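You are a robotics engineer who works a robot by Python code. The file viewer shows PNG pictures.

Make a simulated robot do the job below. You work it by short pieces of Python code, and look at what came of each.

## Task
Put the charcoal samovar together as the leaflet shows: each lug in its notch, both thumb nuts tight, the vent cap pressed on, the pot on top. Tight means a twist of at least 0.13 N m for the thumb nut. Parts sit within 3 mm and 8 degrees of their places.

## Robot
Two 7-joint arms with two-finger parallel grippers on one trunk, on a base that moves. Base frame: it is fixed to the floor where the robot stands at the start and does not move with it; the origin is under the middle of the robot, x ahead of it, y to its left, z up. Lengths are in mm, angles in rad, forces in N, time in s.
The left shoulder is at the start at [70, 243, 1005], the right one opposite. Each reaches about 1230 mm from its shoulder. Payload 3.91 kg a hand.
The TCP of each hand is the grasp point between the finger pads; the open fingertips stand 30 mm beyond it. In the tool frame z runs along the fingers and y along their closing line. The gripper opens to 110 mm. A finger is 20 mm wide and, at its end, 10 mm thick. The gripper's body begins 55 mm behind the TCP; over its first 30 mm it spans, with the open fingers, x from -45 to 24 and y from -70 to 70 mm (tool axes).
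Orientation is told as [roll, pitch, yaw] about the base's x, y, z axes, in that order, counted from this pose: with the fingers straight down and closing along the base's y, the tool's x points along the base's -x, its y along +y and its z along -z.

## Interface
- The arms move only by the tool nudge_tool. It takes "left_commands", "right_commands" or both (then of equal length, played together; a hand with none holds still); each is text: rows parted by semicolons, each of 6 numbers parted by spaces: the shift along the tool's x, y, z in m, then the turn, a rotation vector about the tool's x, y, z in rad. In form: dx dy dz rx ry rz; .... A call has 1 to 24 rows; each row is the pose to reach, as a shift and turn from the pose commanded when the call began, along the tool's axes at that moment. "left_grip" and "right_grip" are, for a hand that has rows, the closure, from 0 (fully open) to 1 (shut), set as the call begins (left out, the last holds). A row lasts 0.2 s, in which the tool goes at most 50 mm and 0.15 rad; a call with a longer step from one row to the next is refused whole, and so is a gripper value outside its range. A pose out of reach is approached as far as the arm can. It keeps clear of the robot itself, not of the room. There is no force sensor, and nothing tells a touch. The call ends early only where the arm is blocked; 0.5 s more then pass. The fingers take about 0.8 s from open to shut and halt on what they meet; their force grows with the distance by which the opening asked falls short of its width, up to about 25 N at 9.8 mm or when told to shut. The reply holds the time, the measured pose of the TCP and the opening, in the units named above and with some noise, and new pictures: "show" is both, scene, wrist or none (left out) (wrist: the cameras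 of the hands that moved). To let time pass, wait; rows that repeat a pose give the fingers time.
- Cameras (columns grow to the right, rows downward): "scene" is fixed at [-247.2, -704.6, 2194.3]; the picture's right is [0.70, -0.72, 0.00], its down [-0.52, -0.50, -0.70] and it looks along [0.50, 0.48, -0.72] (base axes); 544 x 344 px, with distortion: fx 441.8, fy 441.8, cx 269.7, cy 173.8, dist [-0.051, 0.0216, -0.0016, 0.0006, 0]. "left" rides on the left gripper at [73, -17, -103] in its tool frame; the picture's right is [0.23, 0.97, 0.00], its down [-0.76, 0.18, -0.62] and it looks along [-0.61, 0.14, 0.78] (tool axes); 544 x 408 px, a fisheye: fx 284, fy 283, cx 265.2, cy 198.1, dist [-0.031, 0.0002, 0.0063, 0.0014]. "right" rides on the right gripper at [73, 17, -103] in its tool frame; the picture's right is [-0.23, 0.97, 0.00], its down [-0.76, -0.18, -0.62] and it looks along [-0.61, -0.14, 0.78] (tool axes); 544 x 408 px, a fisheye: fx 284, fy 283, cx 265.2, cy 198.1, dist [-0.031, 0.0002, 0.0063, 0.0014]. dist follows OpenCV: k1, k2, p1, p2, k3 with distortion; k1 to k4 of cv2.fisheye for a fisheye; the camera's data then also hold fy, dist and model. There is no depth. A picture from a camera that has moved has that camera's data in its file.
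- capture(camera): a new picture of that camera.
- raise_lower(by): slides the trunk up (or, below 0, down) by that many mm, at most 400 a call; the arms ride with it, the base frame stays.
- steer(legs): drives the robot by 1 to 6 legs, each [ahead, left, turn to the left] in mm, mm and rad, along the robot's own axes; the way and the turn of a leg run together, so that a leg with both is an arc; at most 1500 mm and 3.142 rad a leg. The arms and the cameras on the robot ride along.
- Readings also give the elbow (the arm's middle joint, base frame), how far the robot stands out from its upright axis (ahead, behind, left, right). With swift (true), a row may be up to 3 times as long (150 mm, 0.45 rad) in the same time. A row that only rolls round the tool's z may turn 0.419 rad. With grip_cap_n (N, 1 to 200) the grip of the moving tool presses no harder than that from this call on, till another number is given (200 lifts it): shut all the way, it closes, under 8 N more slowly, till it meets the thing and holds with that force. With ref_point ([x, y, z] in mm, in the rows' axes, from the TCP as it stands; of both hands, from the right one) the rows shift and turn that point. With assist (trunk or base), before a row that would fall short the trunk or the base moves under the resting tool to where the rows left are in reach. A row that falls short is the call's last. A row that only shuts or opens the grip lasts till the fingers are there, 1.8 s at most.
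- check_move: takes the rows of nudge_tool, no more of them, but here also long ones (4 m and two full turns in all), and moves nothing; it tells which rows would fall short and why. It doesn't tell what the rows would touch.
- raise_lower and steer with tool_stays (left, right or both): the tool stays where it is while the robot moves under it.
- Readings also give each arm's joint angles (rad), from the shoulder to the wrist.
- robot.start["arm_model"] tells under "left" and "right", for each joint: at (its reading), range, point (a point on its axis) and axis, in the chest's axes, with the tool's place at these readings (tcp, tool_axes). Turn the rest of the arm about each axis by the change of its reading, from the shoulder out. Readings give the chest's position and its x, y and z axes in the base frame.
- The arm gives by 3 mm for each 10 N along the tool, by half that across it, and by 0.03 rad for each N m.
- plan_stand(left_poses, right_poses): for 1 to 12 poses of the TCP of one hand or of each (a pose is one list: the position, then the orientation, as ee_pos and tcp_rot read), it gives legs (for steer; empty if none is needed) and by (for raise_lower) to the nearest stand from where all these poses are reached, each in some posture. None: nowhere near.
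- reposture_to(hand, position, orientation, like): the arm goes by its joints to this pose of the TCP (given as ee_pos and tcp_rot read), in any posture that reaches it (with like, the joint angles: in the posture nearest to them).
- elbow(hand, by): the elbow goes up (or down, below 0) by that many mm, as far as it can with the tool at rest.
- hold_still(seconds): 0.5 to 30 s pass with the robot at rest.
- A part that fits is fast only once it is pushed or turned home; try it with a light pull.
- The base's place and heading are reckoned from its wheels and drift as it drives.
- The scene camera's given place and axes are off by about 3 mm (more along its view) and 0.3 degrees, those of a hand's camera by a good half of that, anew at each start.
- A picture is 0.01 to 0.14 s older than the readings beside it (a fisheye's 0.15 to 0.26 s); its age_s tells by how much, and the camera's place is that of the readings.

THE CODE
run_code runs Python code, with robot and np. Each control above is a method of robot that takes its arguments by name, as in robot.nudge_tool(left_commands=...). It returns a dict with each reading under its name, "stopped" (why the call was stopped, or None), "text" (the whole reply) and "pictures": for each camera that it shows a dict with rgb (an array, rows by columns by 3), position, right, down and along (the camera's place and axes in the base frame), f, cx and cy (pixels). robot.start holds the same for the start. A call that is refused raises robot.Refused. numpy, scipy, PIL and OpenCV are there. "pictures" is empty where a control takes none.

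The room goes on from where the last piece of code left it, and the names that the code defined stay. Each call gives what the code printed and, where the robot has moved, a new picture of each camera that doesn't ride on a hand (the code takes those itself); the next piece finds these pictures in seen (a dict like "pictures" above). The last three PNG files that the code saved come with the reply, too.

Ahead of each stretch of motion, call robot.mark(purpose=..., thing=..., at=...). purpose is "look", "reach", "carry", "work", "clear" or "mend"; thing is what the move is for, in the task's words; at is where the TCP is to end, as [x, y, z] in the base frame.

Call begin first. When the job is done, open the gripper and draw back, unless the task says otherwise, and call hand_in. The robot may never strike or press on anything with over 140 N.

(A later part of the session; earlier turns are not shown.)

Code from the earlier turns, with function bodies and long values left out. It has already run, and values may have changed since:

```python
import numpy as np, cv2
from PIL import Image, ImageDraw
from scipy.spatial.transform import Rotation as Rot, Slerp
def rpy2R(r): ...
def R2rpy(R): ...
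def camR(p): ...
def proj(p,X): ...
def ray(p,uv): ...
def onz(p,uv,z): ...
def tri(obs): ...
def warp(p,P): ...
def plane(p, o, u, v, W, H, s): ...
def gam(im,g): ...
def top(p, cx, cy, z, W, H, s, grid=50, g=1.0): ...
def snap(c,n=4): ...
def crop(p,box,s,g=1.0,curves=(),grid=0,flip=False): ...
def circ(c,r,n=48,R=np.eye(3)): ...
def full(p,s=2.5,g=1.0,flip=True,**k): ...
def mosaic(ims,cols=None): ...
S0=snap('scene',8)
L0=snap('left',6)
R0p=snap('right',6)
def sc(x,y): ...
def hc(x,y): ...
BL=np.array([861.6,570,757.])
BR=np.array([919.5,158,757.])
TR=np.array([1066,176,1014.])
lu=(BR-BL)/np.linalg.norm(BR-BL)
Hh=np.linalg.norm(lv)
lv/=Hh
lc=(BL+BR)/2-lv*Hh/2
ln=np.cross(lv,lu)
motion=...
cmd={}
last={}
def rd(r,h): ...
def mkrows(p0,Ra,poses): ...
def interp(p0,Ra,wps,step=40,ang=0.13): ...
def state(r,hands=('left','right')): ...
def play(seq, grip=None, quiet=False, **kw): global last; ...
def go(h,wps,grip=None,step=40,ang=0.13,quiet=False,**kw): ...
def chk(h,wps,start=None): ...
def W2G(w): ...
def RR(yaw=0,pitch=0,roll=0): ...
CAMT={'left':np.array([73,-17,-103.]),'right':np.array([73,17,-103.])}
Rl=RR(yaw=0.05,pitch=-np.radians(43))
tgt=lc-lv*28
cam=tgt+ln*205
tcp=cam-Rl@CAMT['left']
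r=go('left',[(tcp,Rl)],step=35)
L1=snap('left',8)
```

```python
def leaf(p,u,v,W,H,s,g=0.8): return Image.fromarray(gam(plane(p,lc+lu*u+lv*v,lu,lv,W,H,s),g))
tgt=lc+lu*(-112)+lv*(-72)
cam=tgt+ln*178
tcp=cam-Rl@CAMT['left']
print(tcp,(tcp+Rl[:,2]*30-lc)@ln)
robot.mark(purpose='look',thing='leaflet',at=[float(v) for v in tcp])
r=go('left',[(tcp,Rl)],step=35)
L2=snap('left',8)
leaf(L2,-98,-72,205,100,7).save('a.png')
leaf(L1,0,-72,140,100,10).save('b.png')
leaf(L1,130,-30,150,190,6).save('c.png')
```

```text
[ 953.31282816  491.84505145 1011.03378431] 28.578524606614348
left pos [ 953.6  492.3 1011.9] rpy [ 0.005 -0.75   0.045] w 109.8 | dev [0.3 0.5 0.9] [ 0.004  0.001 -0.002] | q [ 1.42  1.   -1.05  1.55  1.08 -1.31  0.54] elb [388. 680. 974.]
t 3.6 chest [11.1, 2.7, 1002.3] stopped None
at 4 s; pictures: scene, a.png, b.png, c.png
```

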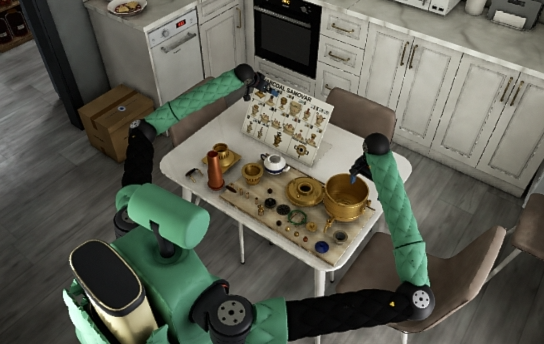

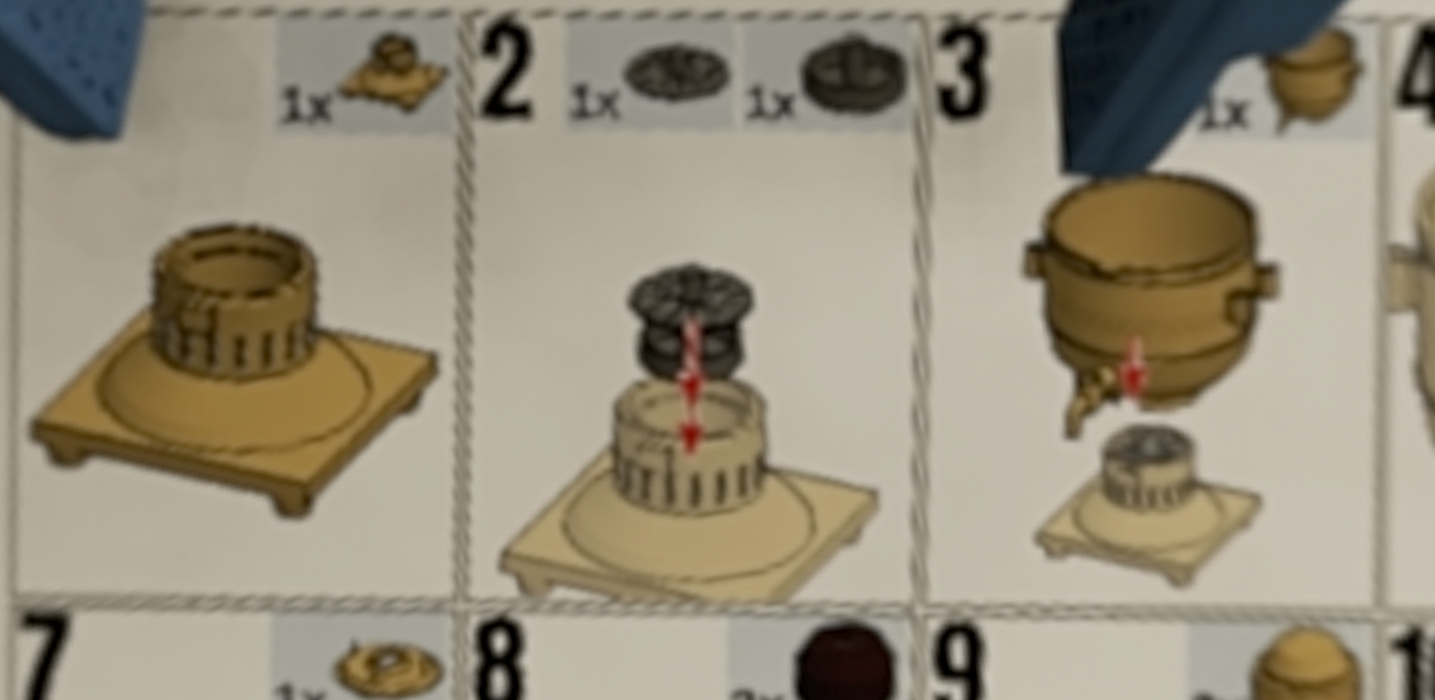

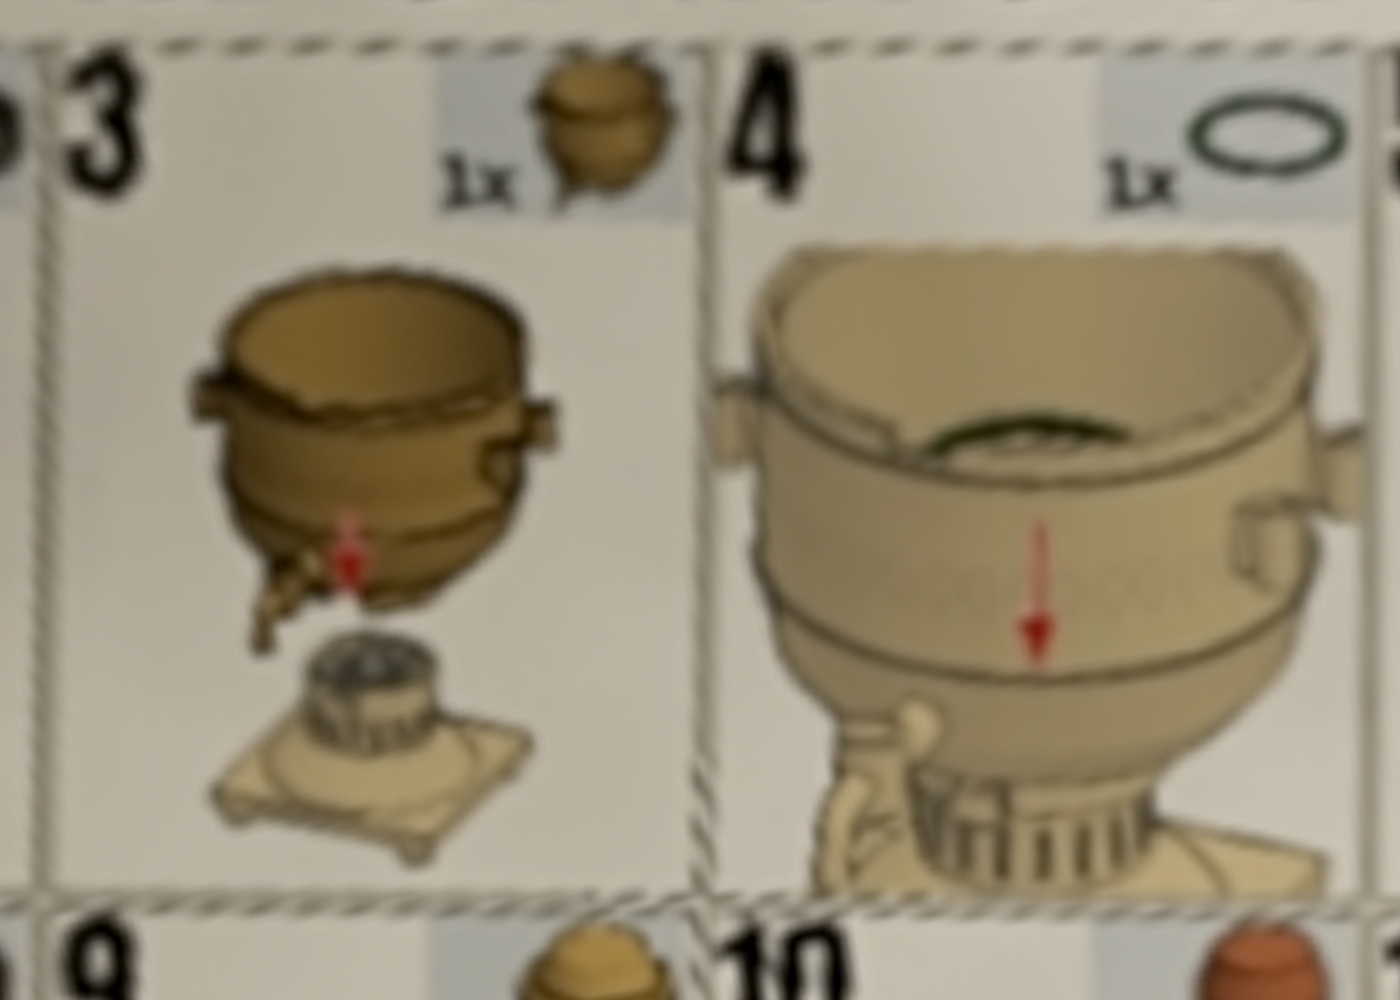

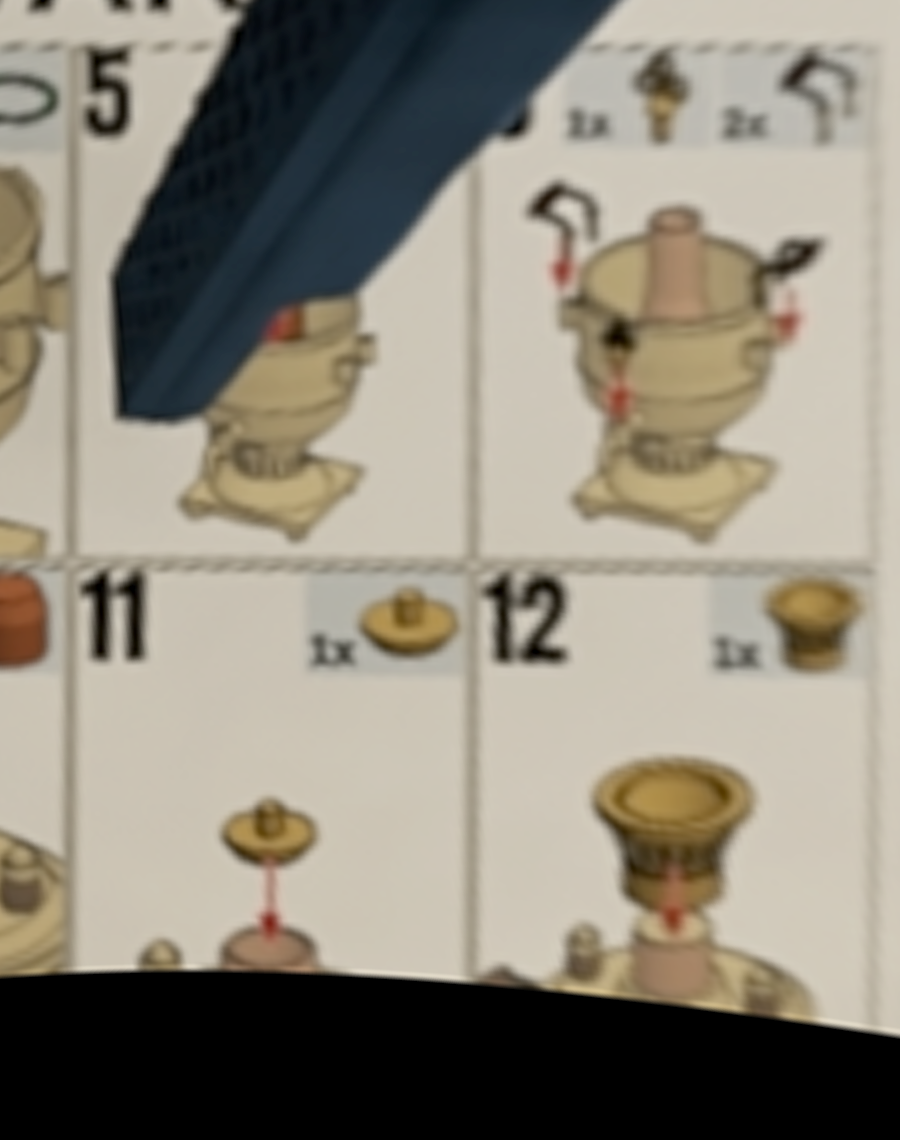

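```python
Rl2=RR(yaw=0.05,pitch=-np.radians(27))
vd=Rl2@np.array([-0.30,0.067,0.95])
tgt=lc+lu*(75)+lv*(85)
cam=tgt-vd*195
tcp=cam-Rl2@CAMT['left']
print(cam,tcp,(tcp+Rl2[:,2]*30-lc)@ln)
robot.mark(purpose='look',thing='leaflet',at=[float(v) for v in tcp])
mid=(cmd['left'][0]+tcp)/2+ln*25
r=go('left',[(mid,RR(yaw=0.05,pitch=-np.radians(35))),(tcp,Rl2)],step=40)
L3=snap('left',8)
full(L3).save('a.png')
leaf(L3,70,92,270,110,5.5).save('b.png')
```

```text
[796.74075528 274.25113934 950.28924856] [907.55588063 296.81778969 891.65688305] 35.485263618275994
left pos [905.8 297.2 894.8] rpy [ 0.    -0.474  0.048] w 109.8 | dev [-1.8  0.4  3.1] [ 0.    -0.003 -0.002] | q [ 1.36  0.83 -1.14  1.7   1.1  -1.53  0.83] elb [454. 620. 938.]
t 5.3 chest [10.5, -0.0, 1000.9] stopped None
at 5 s; pictures: scene, a.png, b.png
```

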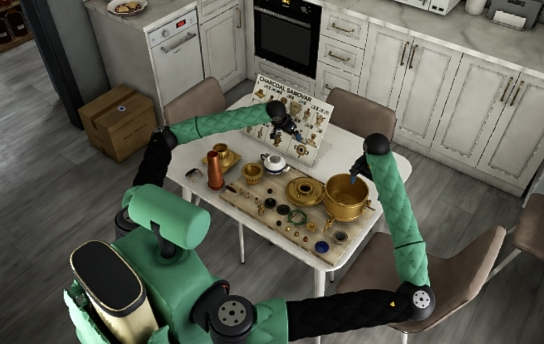

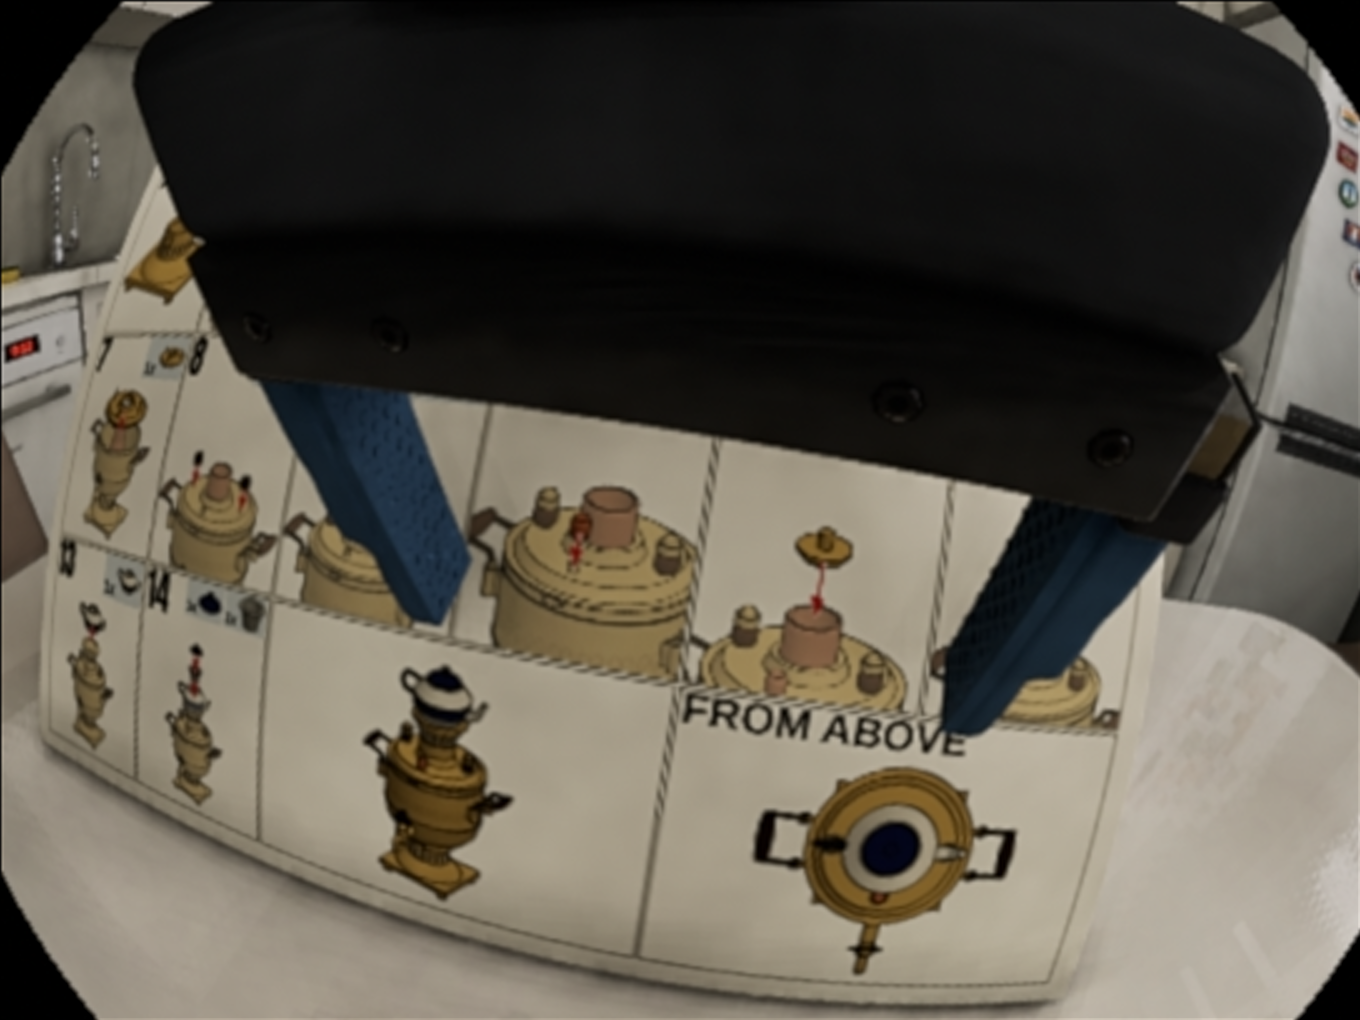

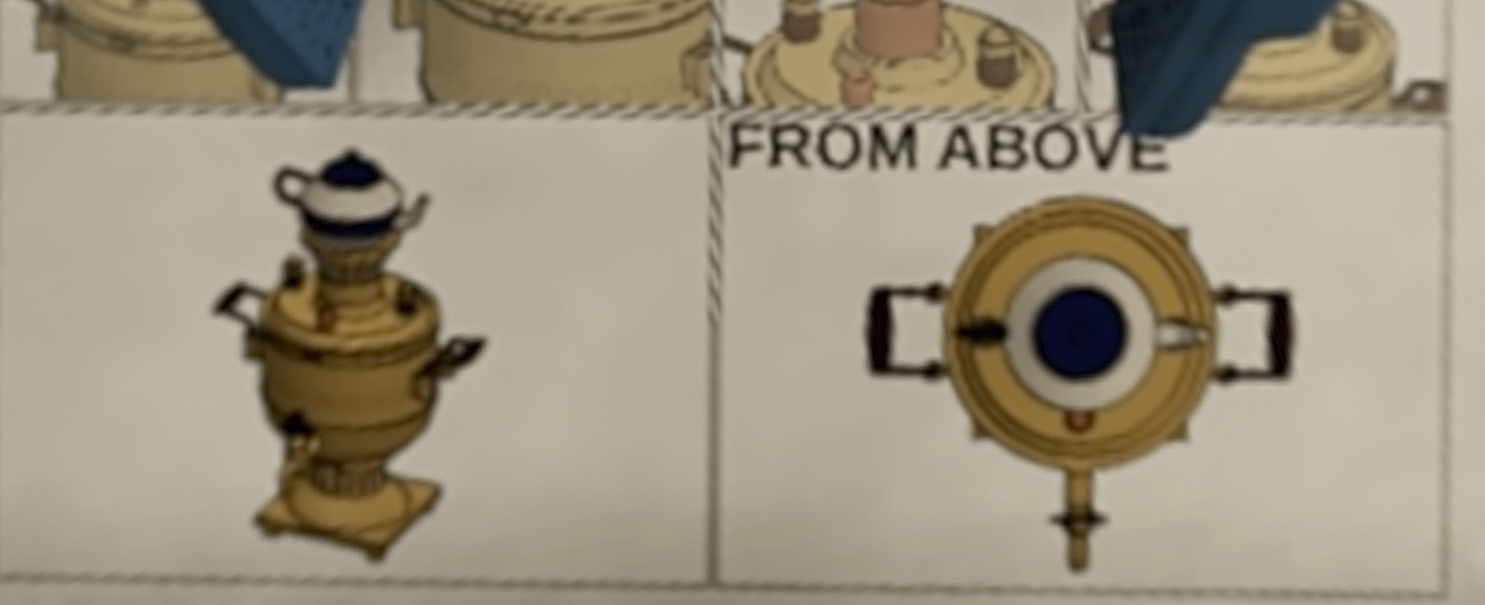

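```python
def toolpose(p,h):
    # tool pose out of a hand picture's camera data
    Rc=camR(p); return p['position']-Rc@CR[h].T@CAMT[h], Rc@CR[h].T
CR={h:rd(robot.start,h)[1].T@camR(q) for h,q in [('left',L0),('right',R0p)]}
print(CR)
print('left now',toolpose(L3,'left')[0],R2rpy(toolpose(L3,'left')[1]),cmd['left'][0])
robot.mark(purpose='reach',thing='ash pan',at=[640,230,1000])
r=robot.raise_lower(by=230)
print(r['text'])
for h in cmd: cmd[h]=(cmd[h][0]+[0,0,230],cmd[h][1])
state(r)
```

```text
{'left': array([[ 0.22767433, -0.76112   , -0.60733907],
       [ 0.97373651,  0.17877371,  0.14098642],
       [ 0.00126868, -0.62348721,  0.78183252]]), 'right': array([[-2.26127712e-01, -7.61086447e-01, -6.07958616e-01],
       [ 9.74097474e-01, -1.77067931e-01, -1.40645151e-01],
       [-6.06855837e-04, -6.24014718e-01,  7.81412351e-01]])}
left now [907.48692948 297.45380446 894.69859169] [ 0.00199698 -0.47213793  0.04801469] [907.55588063 296.81778969 891.65688305]
clock: 8.7
left_ee_pos: [907.2, 297.7, 1123.3]
left_tcp_rot: [-0.002, -0.474, 0.049]
left_gripper_width: 109.8
left_joint angles: [1.367, 0.834, -1.154, 1.702, 1.101, -1.529, 0.829]
left_elbow: [454.3, 621.5, 1167.5]
right_ee_pos: [773.9, -209.2, 1253.5]
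right_tcp_rot: [-0.002, 0.002, -0.001]
right_gripper_width: 110.0
right_joint angles: [1.536, 0.726, -1.096, 1.754, -1.52, 2.016, -2.11]
right_elbow: [497.0, -575.7, 1235.3]
trunk travel left (down, up): [-680.0, 260.0]
robot x, y, heading: [0.1, 1.1, -0.003]
stands out: [933.0, 270.0, 717.0, 673.0]
chest position: [12.3, 1.6, 1231.6]
chest axes: [[0.9999, 0.0, -0.0108], [0.0, 1.0, -0.0005], [0.0108, 0.0005, 0.9999]]
left pos [ 907.2  297.7 1123.3] rpy [-0.002 -0.474  0.049] w 109.8 | dev [-0.4  0.9  1.6] [-0.002 -0.003 -0.002] | q [ 1.37  0.83 -1.15  1.7   1.1  -1.53  0.83] elb [ 454.  622. 1168.]
right pos [ 773.9 -209.2 1253.5] rpy [-0.002  0.002 -0.001] w 110.0 | dev [ 2.6 -0.8 -2.3] [0. 0. 0.] | q [ 1.54  0.73 -1.1   1.75 -1.52  2.02 -2.11] elb [ 497. -576. 1235.]
t 8.7 chest [12.3, 1.6, 1231.6] stopped None
at 9 s; pictures: scene
```

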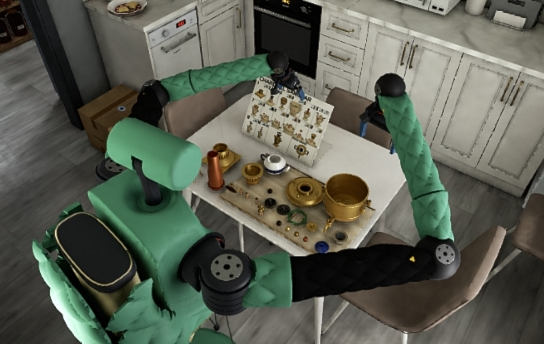

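```python
S1=snap('scene',8); R1=snap('right',6)
robot.mark(purpose='reach',thing='ash pan',at=[585,300,1000])
r=go('left',[([585,300,1000],RR(yaw=0.0,pitch=0.1))],step=40)
L4=snap('left',8)
full(L4,g=0.8).save('a.png')
top(L4,680,300,765,640,400,2.3,g=0.8).save('b.png')
full(R1).save('c.png')
```

```text
left pos [ 583.6  301.8 1002.3] rpy [-0.002  0.098  0.   ] w 109.8 | dev [-1.4  1.8  2.3] [-0.002 -0.002  0.   ] | q [ 1.17  1.13 -1.18  2.23  1.53 -1.74  1.08] elb [ 316.  717. 1140.]
t 11.2 chest [11.6, 1.4, 1231.9] stopped None
at 11 s; pictures: scene, a.png, b.png, c.png
```

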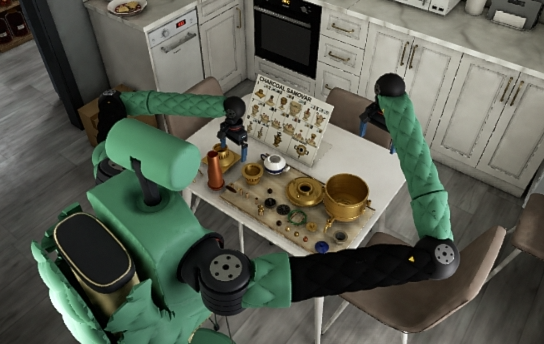

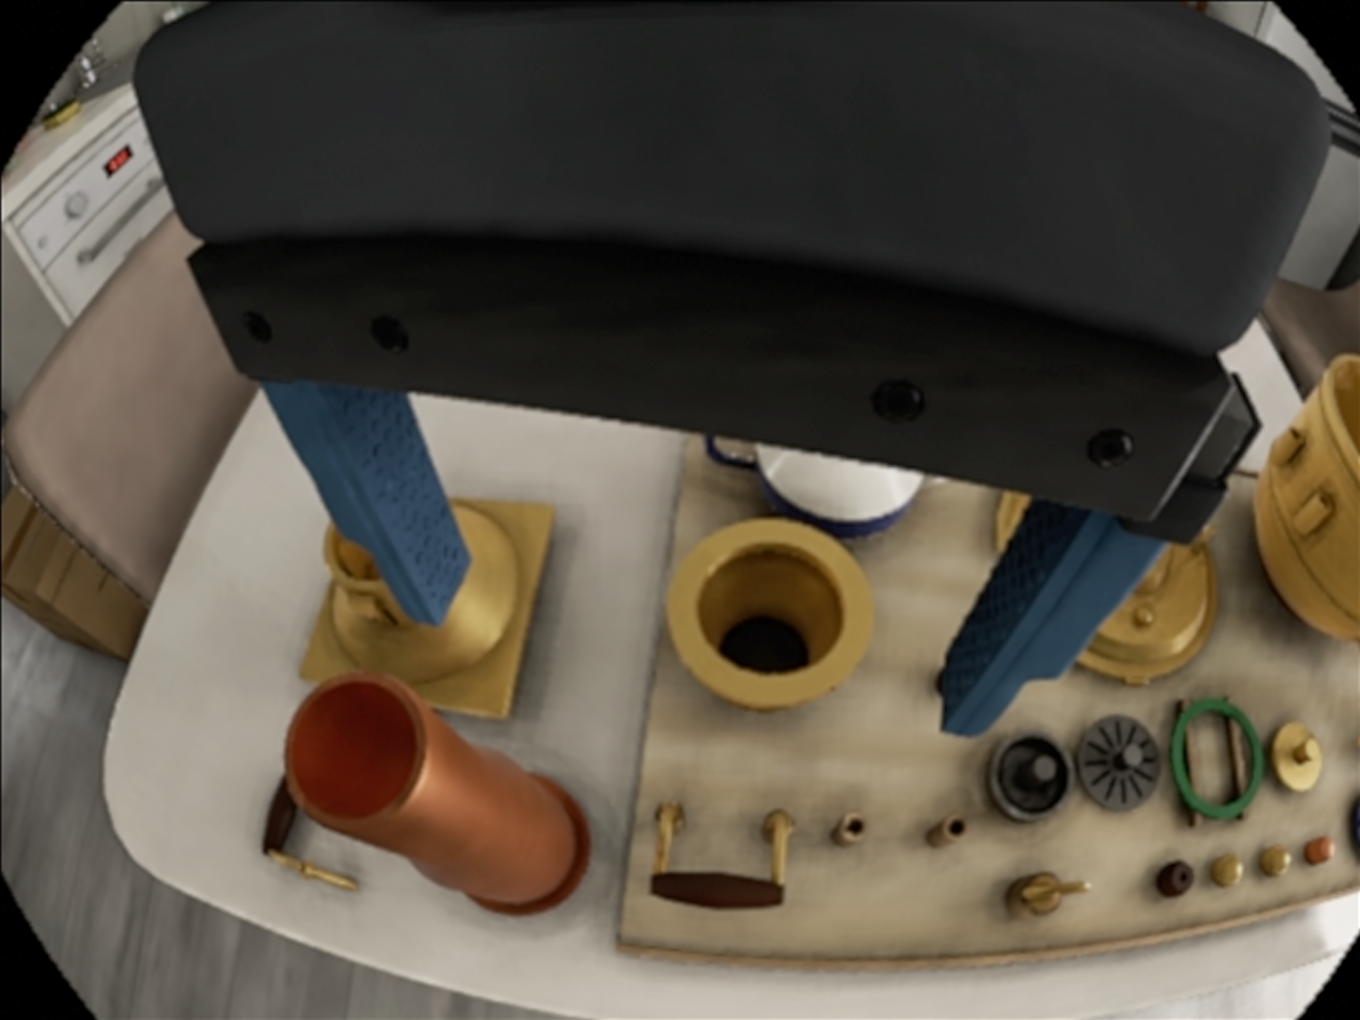

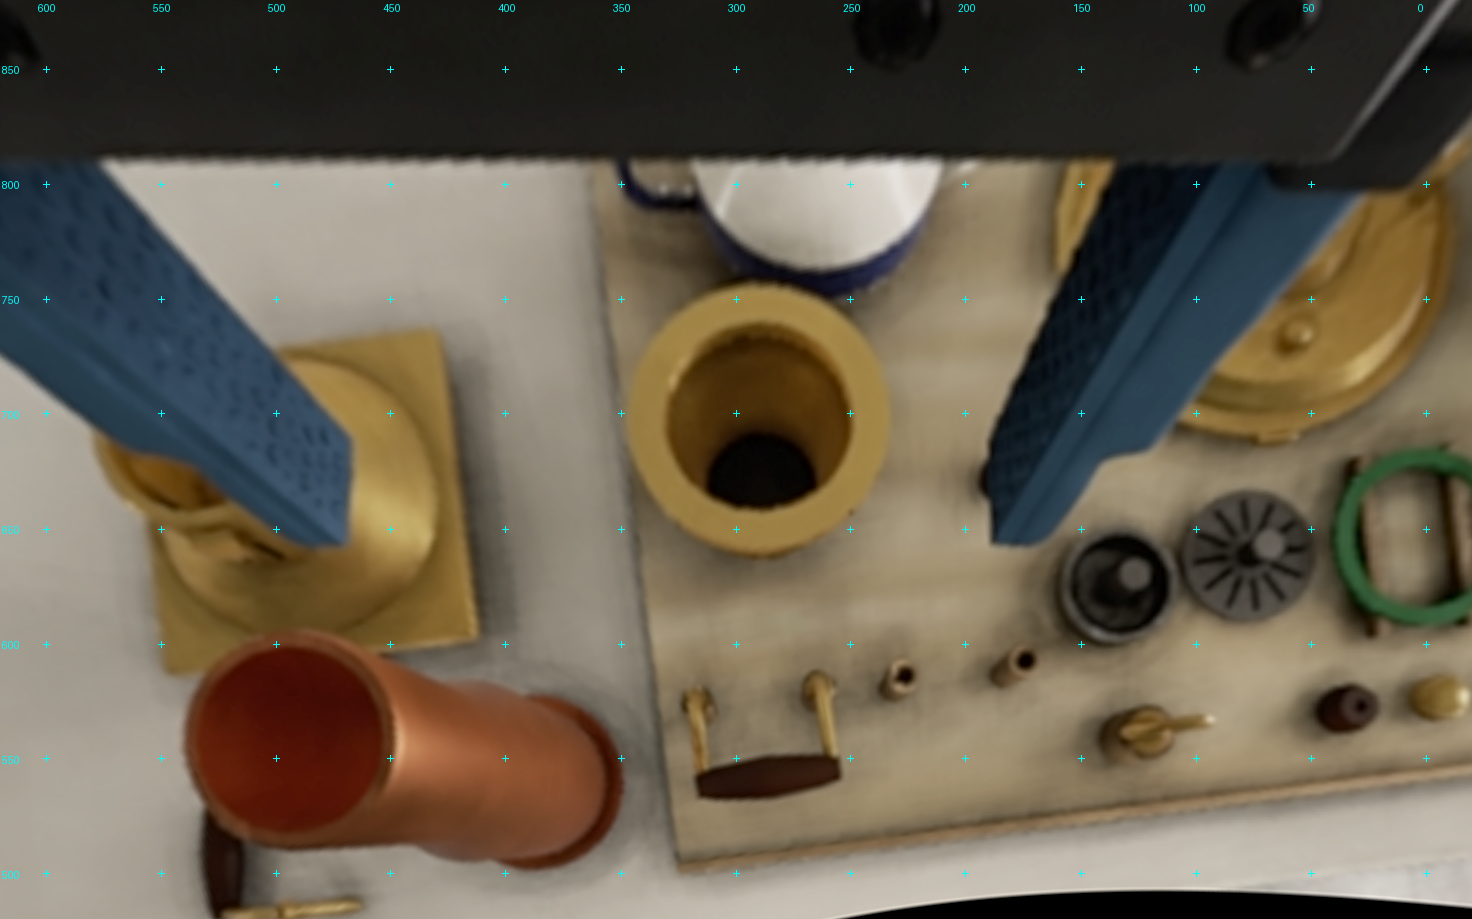

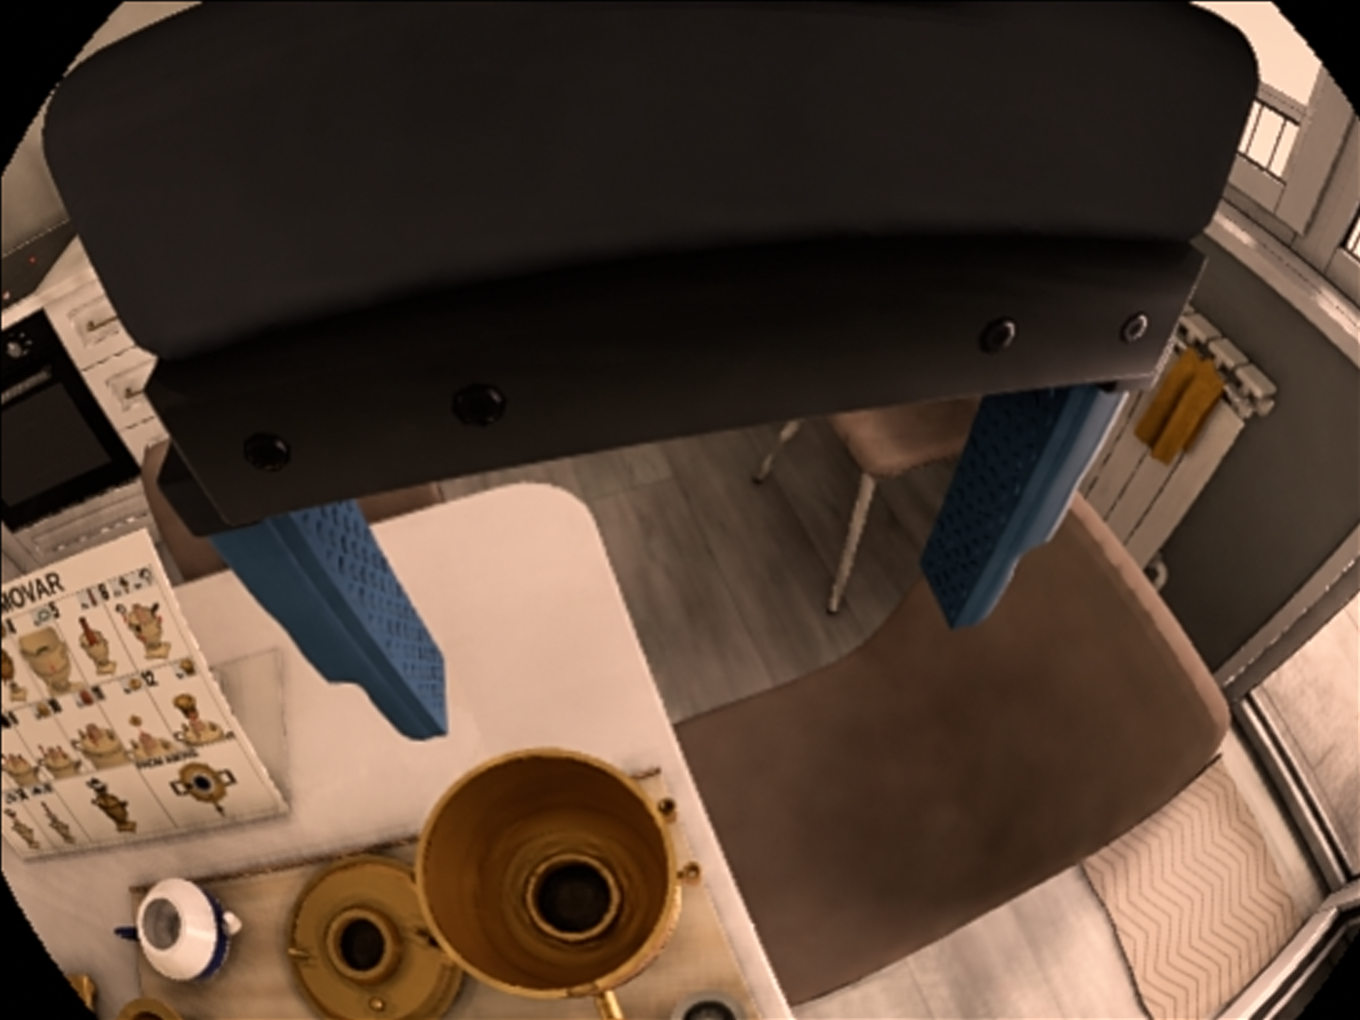

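```python
robot.mark(purpose='reach',thing='ash pan',at=[622,135,870])
r=go('left',[([622,135,870],RR(yaw=0.12))],grip=W2G(44),step=40)
L5=snap('left',8)
full(L5,g=0.8).save('a.png')
top(L5,650,110,765,300,220,5,grid=20,g=0.7).save('b.png')
```

```text
left pos [621.6 136.9 871.7] rpy [0.001 0.003 0.119] w 43.6 | dev [-0.4  1.9  1.7] [ 0.001  0.003 -0.001] | q [ 1.05  0.79 -1.31  2.12  1.2  -1.65  1.38] elb [ 428.  602. 1042.]
t 12.9 chest [12.0, -1.4, 1232.2] stopped None
at 13 s; pictures: scene, a.png, b.png
```

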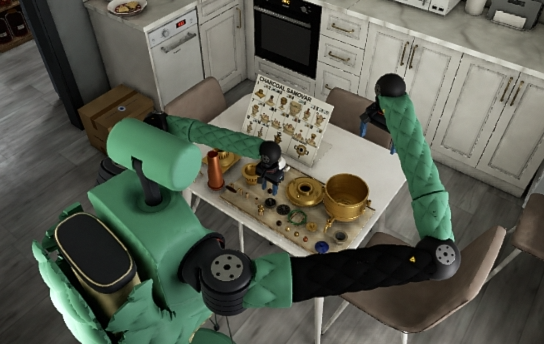

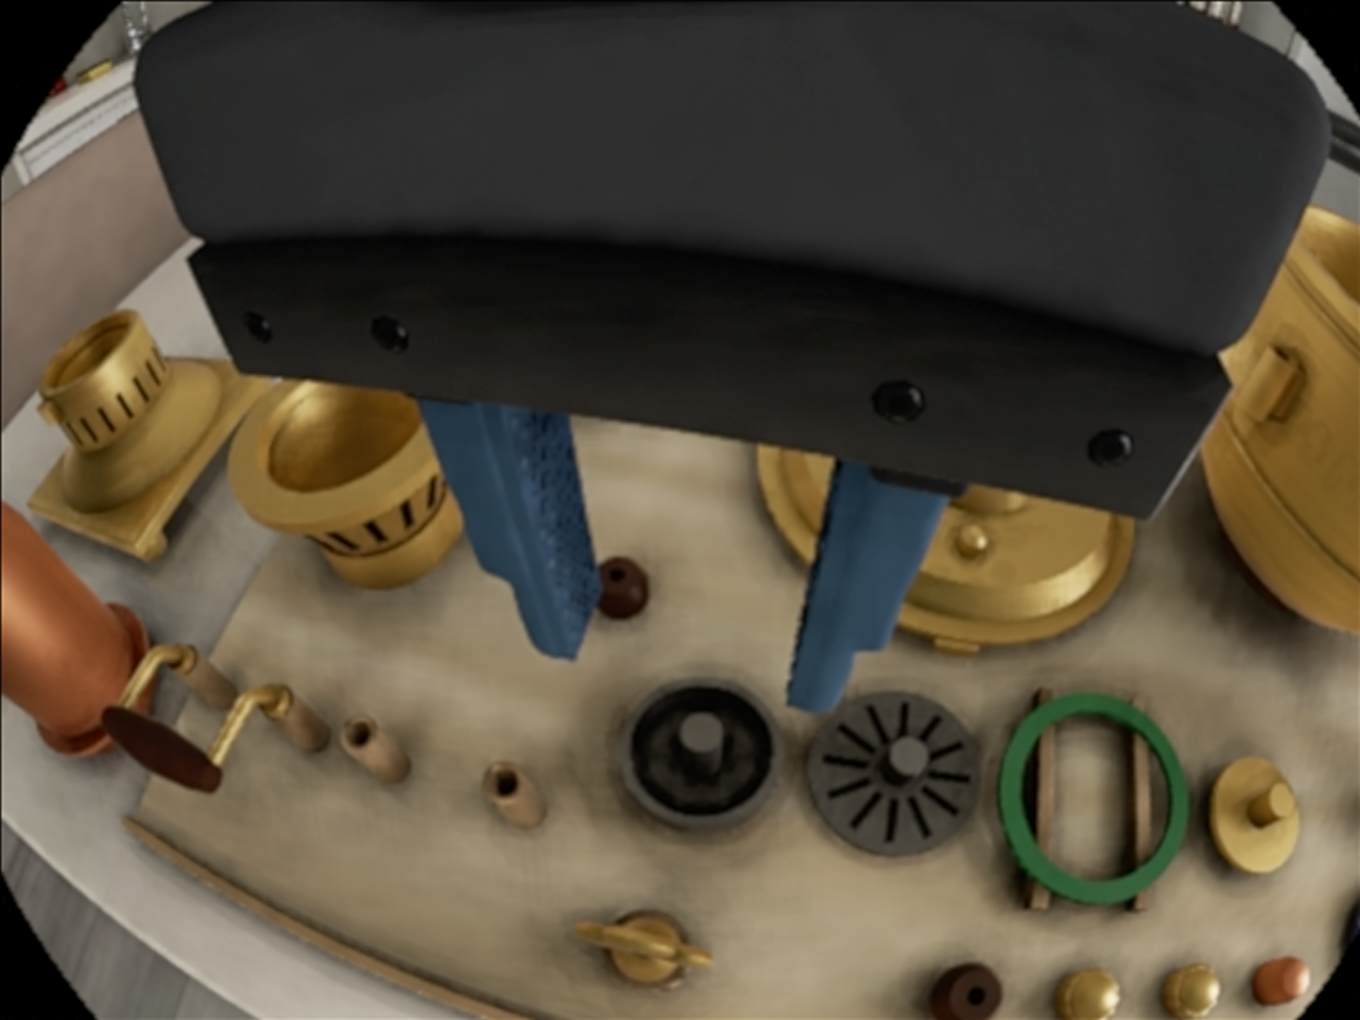

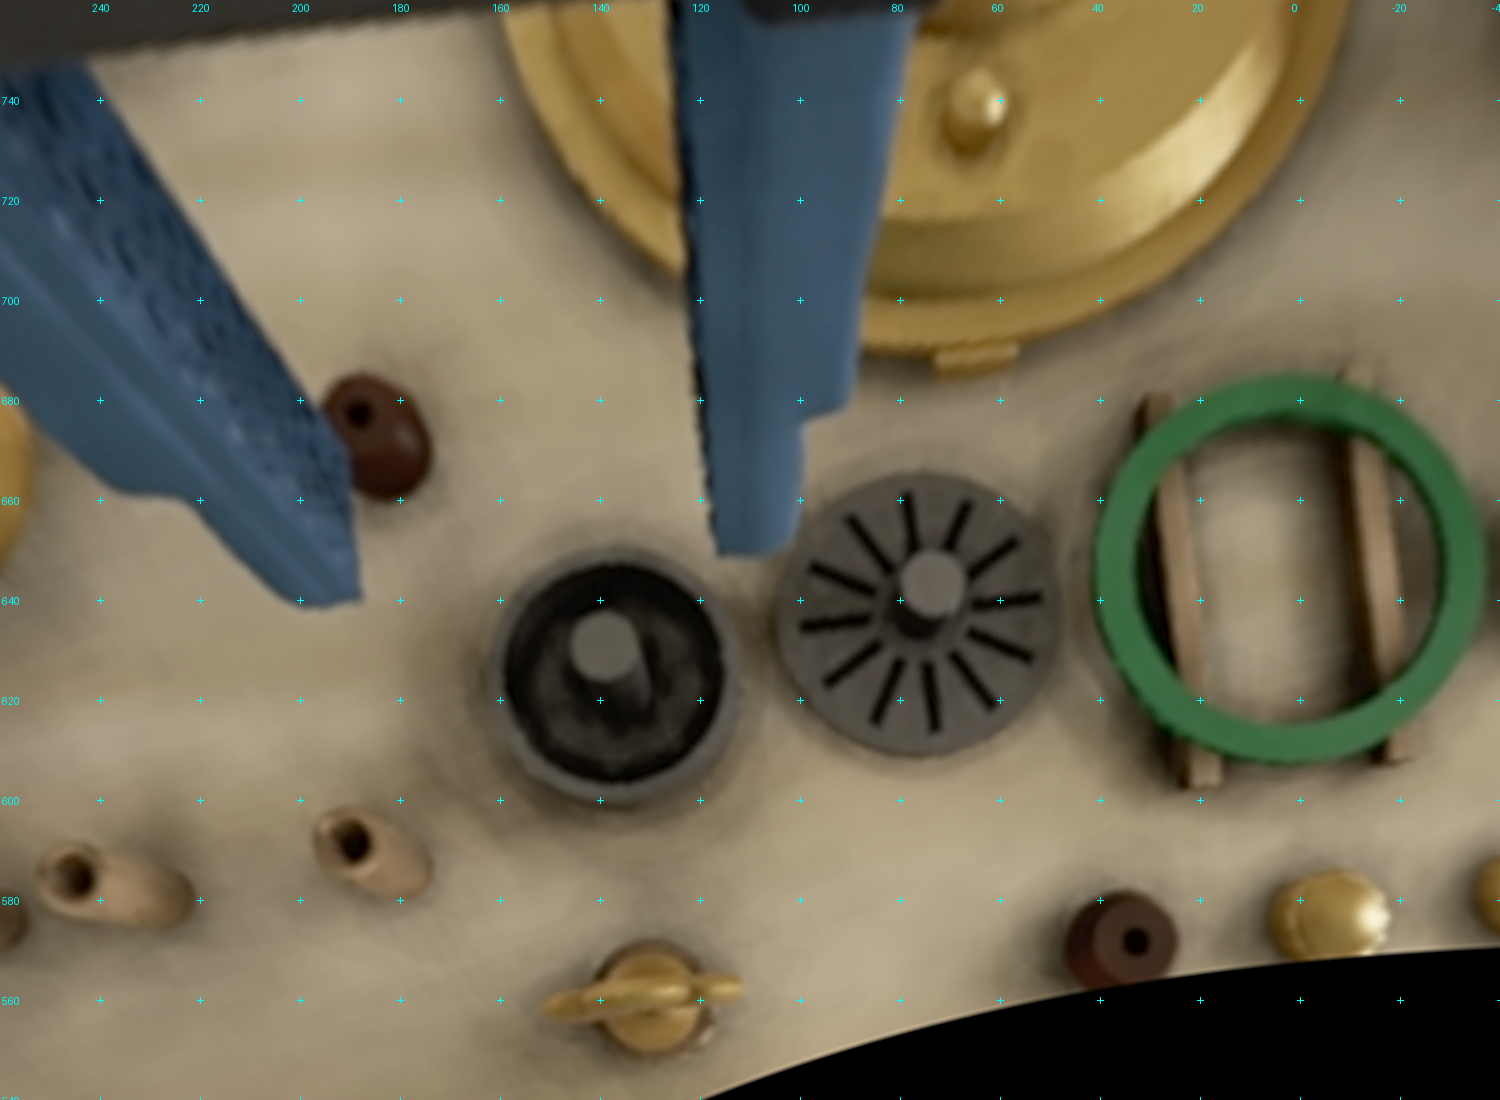

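```python
h2=r'''
from scipy.optimize import least_squares
from scipy.ndimage import map_coordinates, gaussian_filter
def F(x,y): return np.array([544-(x+.5)/2.5,408-(y+.5)/2.5])
def edgepts(p,c,r,arcs=None,rng=2.5,n=72,R=np.eye(3),sign=0,ch=None,minmag=3):
    a=np.linspace(0,2*np.pi,n,endpoint=False); ad=np.degrees(a)
    ok=np.ones(n,bool)
    if arcs is not None:
        ok[:]=False
        for lo,hi in arcs: ok|=((ad-lo)%360)<=((hi-lo)%360 or 360)
    P=circ(c,r,n,R); uv=proj(p,P); t=np.roll(uv,-1,0)-np.roll(uv,1,0); t/=np.linalg.norm(t,axis=1,keepdims=True)
    nr=np.stack([t[:,1],-t[:,0]],1); out=proj(p,circ(c,r*1.02,n,R))-uv; nr*=np.sign((nr*out).sum(1))[:,None]
    s=np.arange(-rng-.5,rng+.51,.1); img=p['rgb'].astype(float); pts=[]
    H,W=img.shape[:2]
    for i in np.where(ok)[0]:
        q=uv[i]+s[:,None]*nr[i]
        if q.min()<1 or q[:,0].max()>W-2 or q[:,1].max()>H-2: continue
        pr=np.stack([np.mean([map_coordinates(img[...,k],[q[:,1]+e*t[i,1],q[:,0]+e*t[i,0]],order=1) for e in(-.7,0,.7)],0) for k in range(3)],1)
        g=(pr[10:]-pr[:-10]); ss=s[5:-5]
        if ch is not None: m=g@np.array(ch,float)
        elif sign: m=sign*g.mean(1)
        else: m=np.linalg.norm(g,axis=1)/1.7
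        m=gaussian_filter(m,3); j=np.argmax(m)
        if 0<j<len(m)-1 and m[j]>minmag: pts.append(uv[i]+ss[j]*nr[i])
    return np.array(pts).reshape(-1,2)
def circres(p,pts,c,r,R=np.eye(3)):
    n=R[:,2]; v=ray(p,pts); t=((c-p['position'])@n)/(v@n); X=p['position']+v*t[:,None]
    d=X-c; Q=c+d/np.linalg.norm(d,axis=1,keepdims=True)*r
    tg=np.cross(n,d); tg/=np.linalg.norm(tg,axis=1,keepdims=True)
    u0=proj(p,Q); tt=proj(p,Q+tg*.1)-u0; tt/=np.linalg.norm(tt,axis=1,keepdims=True)
    e=pts-u0; return e[:,0]*tt[:,1]-e[:,1]*tt[:,0]
def fitcirc(views,c,r,fix='',R=np.eye(3),rng=2.5,it=3,name='',**k):
    # views: list of p or (p,arcs)
    views=[v if isinstance(v,tuple) else (v,None) for v in views]
    x=np.array(list(c)+[r],float); free=[i for i,s in enumerate('xyzr') if s not in fix]
    for j in range(it):
        E=[(p,edgepts(p,x[:3],x[3],a,rng if j==0 else min(rng,1.8),R=R,**k)) for p,a in views]
        E=[e for e in E if len(e[1])]
        def f(z):
            y=x.copy(); y[free]=z; return np.concatenate([circres(p,e,y[:3],y[3],R) for p,e in E])
        s=least_squares(f,x[free],loss='soft_l1',f_scale=.3); x[free]=s.x
    print(name,'c',np.round(x[:3],1),'r %.1f'%x[3],'n',[len(e[1]) for e in E],'res %.2f'%np.median(np.abs(s.fun)))
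    return x[:3].copy(),x[3]
def around(p,c,half,s=None,curves=(),g=0.8,size=600):
    u=proj(p,np.array(c,float)); s=s or size/(2*half)
    return crop(p,(u[0]-half,u[1]-half,u[0]+half,u[1]+half),s,g,curves,flip=p['model']=='fisheye')
def T(name,*obs):
    X,e=tri(obs); print(name,np.round(X,1),[tuple(map(float,v)) for v in e]); return X
'''
open('h2.py','w').write(h2); exec(h2)
X=T('pan post',(L4,F(1043,768)),(L5,F(701,733)))
Xg=T('grate post',(L4,F(1133,754)),(L5,F(907,757)))
T('board corner',(L4,F(618,944)),(L5,F(124,821)))
T('holder1',(L4,F(853,826)),(L5,F(361,735)))
T('holder2',(L4,F(955,828)),(L5,F(504,779)))
T('knob',(L4,F(1181,877)),(L5,F(976,996)))
T('damper post',(L4,F(1309,747)),(L5,F(1281,799)))
T('stand corner',(L4,F(508,715)),(L5,F(137,545)))
pp,_=fitcirc([L4,L5],X,6.5,name='pan post')
gp,_=fitcirc([L4,L5],Xg,6.5,name='grate post')
pr=fitcirc([L4,L5],[pp[0],pp[1],772],21.5,name='pan inner rim',sign=1)
gr=fitcirc([L4,(L5,[(60,330)])],[gp[0],gp[1],765],28,name='grate')
ga=fitcirc([(L4,None),L5],[646,2,768],38.5,name='gasket outer',ch=[1,-1,0],rng=4)
gi=fitcirc([(L4,None),L5],ga[0],30,name='gasket inner',ch=[-1,1,0],rng=3)
cv=[circ(*pr),circ(*gr),circ(pp,6.3),circ(gp,6.3),circ(*ga),circ(*gi)]
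mosaic([around(L4,gr[0],70,curves=cv,size=750),around(L5,gr[0],120,curves=cv,size=750)]).save('a.png')
```

```text
pan post [623.5 136.4 784.8] [(0.1, -0.4), (-0.3, 0.6)]
grate post [638.6  75.7 776.8] [(0.3, -0.7), (-0.6, 1.2)]
board corner [502.8 324.9 761.7] [(0.0, -1.0), (-0.4, 1.1)]
holder1 [581.8 230.9 786.2] [(0.1, -0.4), (-0.2, 0.6)]
holder2 [587.9 181.9 788.2] [(-0.0, 0.2), (0.1, -0.3)]
knob [571.1  36.  773.6] [(-0.0, -0.3), (-0.1, 0.5)]
damper post [656.5 -83.3 768.7] [(-0.1, 0.1), (0.2, -0.2)]
stand corner [603.1 409.5 770.7] [(-0.0, 0.2), (0.1, -0.2)]
pan post c [622.9 136.2 786.4] r 6.0 n [72, 71] res 0.30
grate post c [638.5  75.4 776.4] r 6.0 n [72, 72] res 0.20
pan inner rim c [623.  136.2 772.3] r 21.4 n [72, 72] res 0.21
grate c [638.9  75.7 761.2] r 29.6 n [64, 49] res 0.28
gasket outer c [644.7   4.1 768.5] r 38.3 n [72, 72] res 0.20
gasket inner c [644.9   3.6 767.8] r 30.5 n [70, 72] res 0.29
at 13 s; pictures: a.png
```

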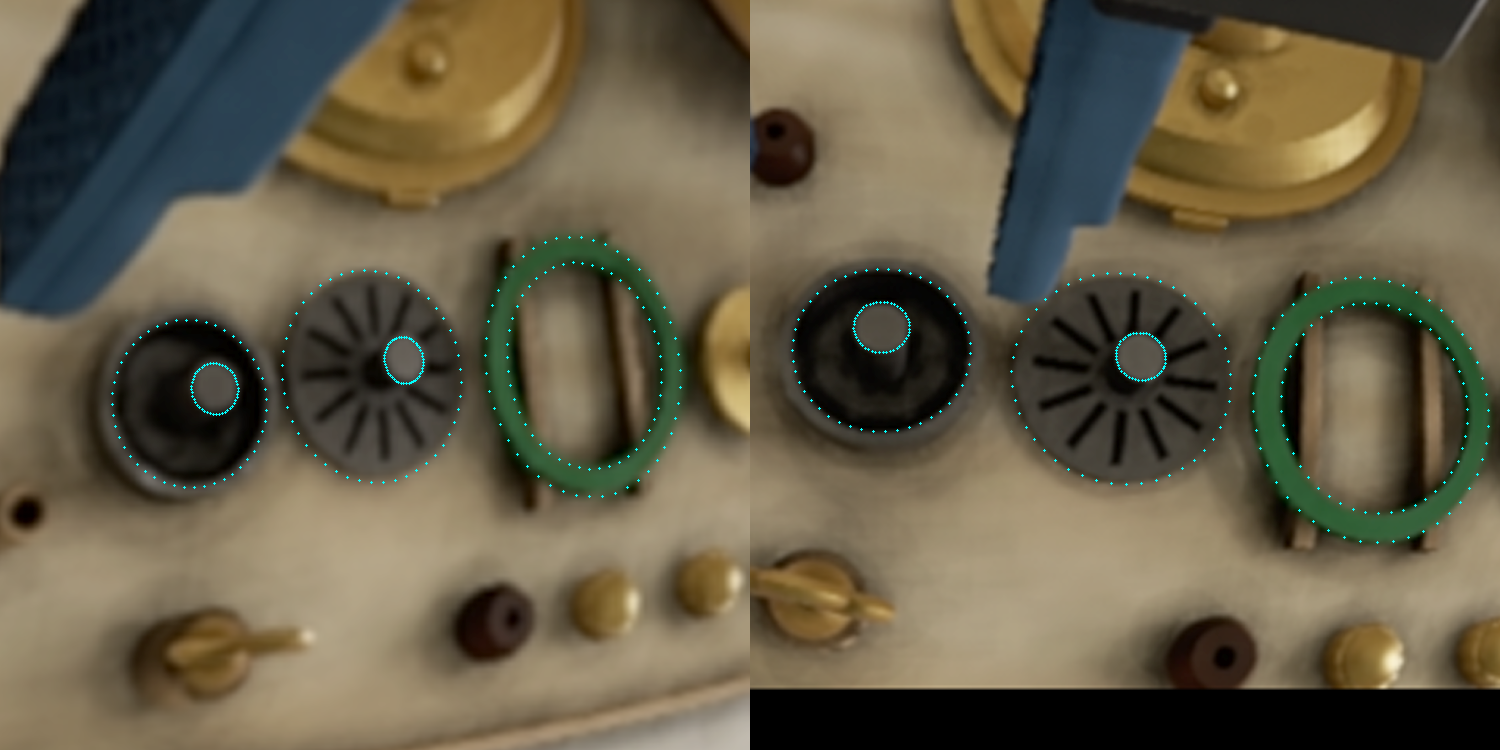

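```python
def nomCR(h):
    s=1 if h=='left' else -1
    return CR[h]
def toolcam(p,h):
    q=dict(p); q['position']=CAMT[h].copy(); q['right'],q['down'],q['along']=CR[h].T; return q
def line(a,b,n=12): return np.linspace(np.array(a,float),np.array(b,float),n)
def fingers(w,z0=10):
    c=[]
    for s in(-1,1):
        y=s*w/2; y2=s*(w/2+10)
        c+=[line([10,y,30],[-10,y,30]),line([10,y,30],[10,y2,30],6),line([10,y,30],[10,y,z0]),line([-10,y,30],[-10,y,z0]),line([10,y2,30],[10,y2,z0])]
    return c
q=toolcam(L5,'left'); q4=toolcam(L3,'left'); q1=toolcam(R1,'right')
ims=[around(q,[0,s*22,20],28,curves=fingers(43.7),size=480,g=.6) for s in(1,-1)]+[around(q4,[0,s*55,20],28,curves=fingers(109.8),size=480,g=.6) for s in(1,-1)]+[around(q1,[0,s*55,20],28,curves=fingers(110),size=480,g=.6) for s in(1,-1)]
mosaic(ims,2).save('a.png')
# noise of the readings
ps=[robot.capture(camera='left')['pictures']['left'] for i in range(10)]
tp=[toolpose(p,'left') for p in ps]
print(np.round([t[0] for t in tp],1)); print(np.round([R2rpy(t[1]) for t in tp],4))
```

```text
[[622.4 137.6 871.7]
 [622.4 137.6 871.7]
 [622.4 137.6 871.7]
 [622.4 137.6 871.7]
 [622.4 137.6 871.7]
 [622.4 137.6 871.7]
 [622.4 137.6 871.7]
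 [622.4 137.6 871.7]
 [622.4 137.6 871.7]
 [622.4 137.6 871.7]]
[[0.0014 0.003  0.1194]
 [0.0014 0.003  0.1194]
 [0.0014 0.003  0.1194]
 [0.0014 0.003  0.1194]
 [0.0014 0.003  0.1194]
 [0.0014 0.003  0.1194]
 [0.0014 0.003  0.1194]
 [0.0014 0.003  0.1194]
 [0.0014 0.003  0.1194]
 [0.0014 0.003  0.1194]]
at 13 s; pictures: a.png
```

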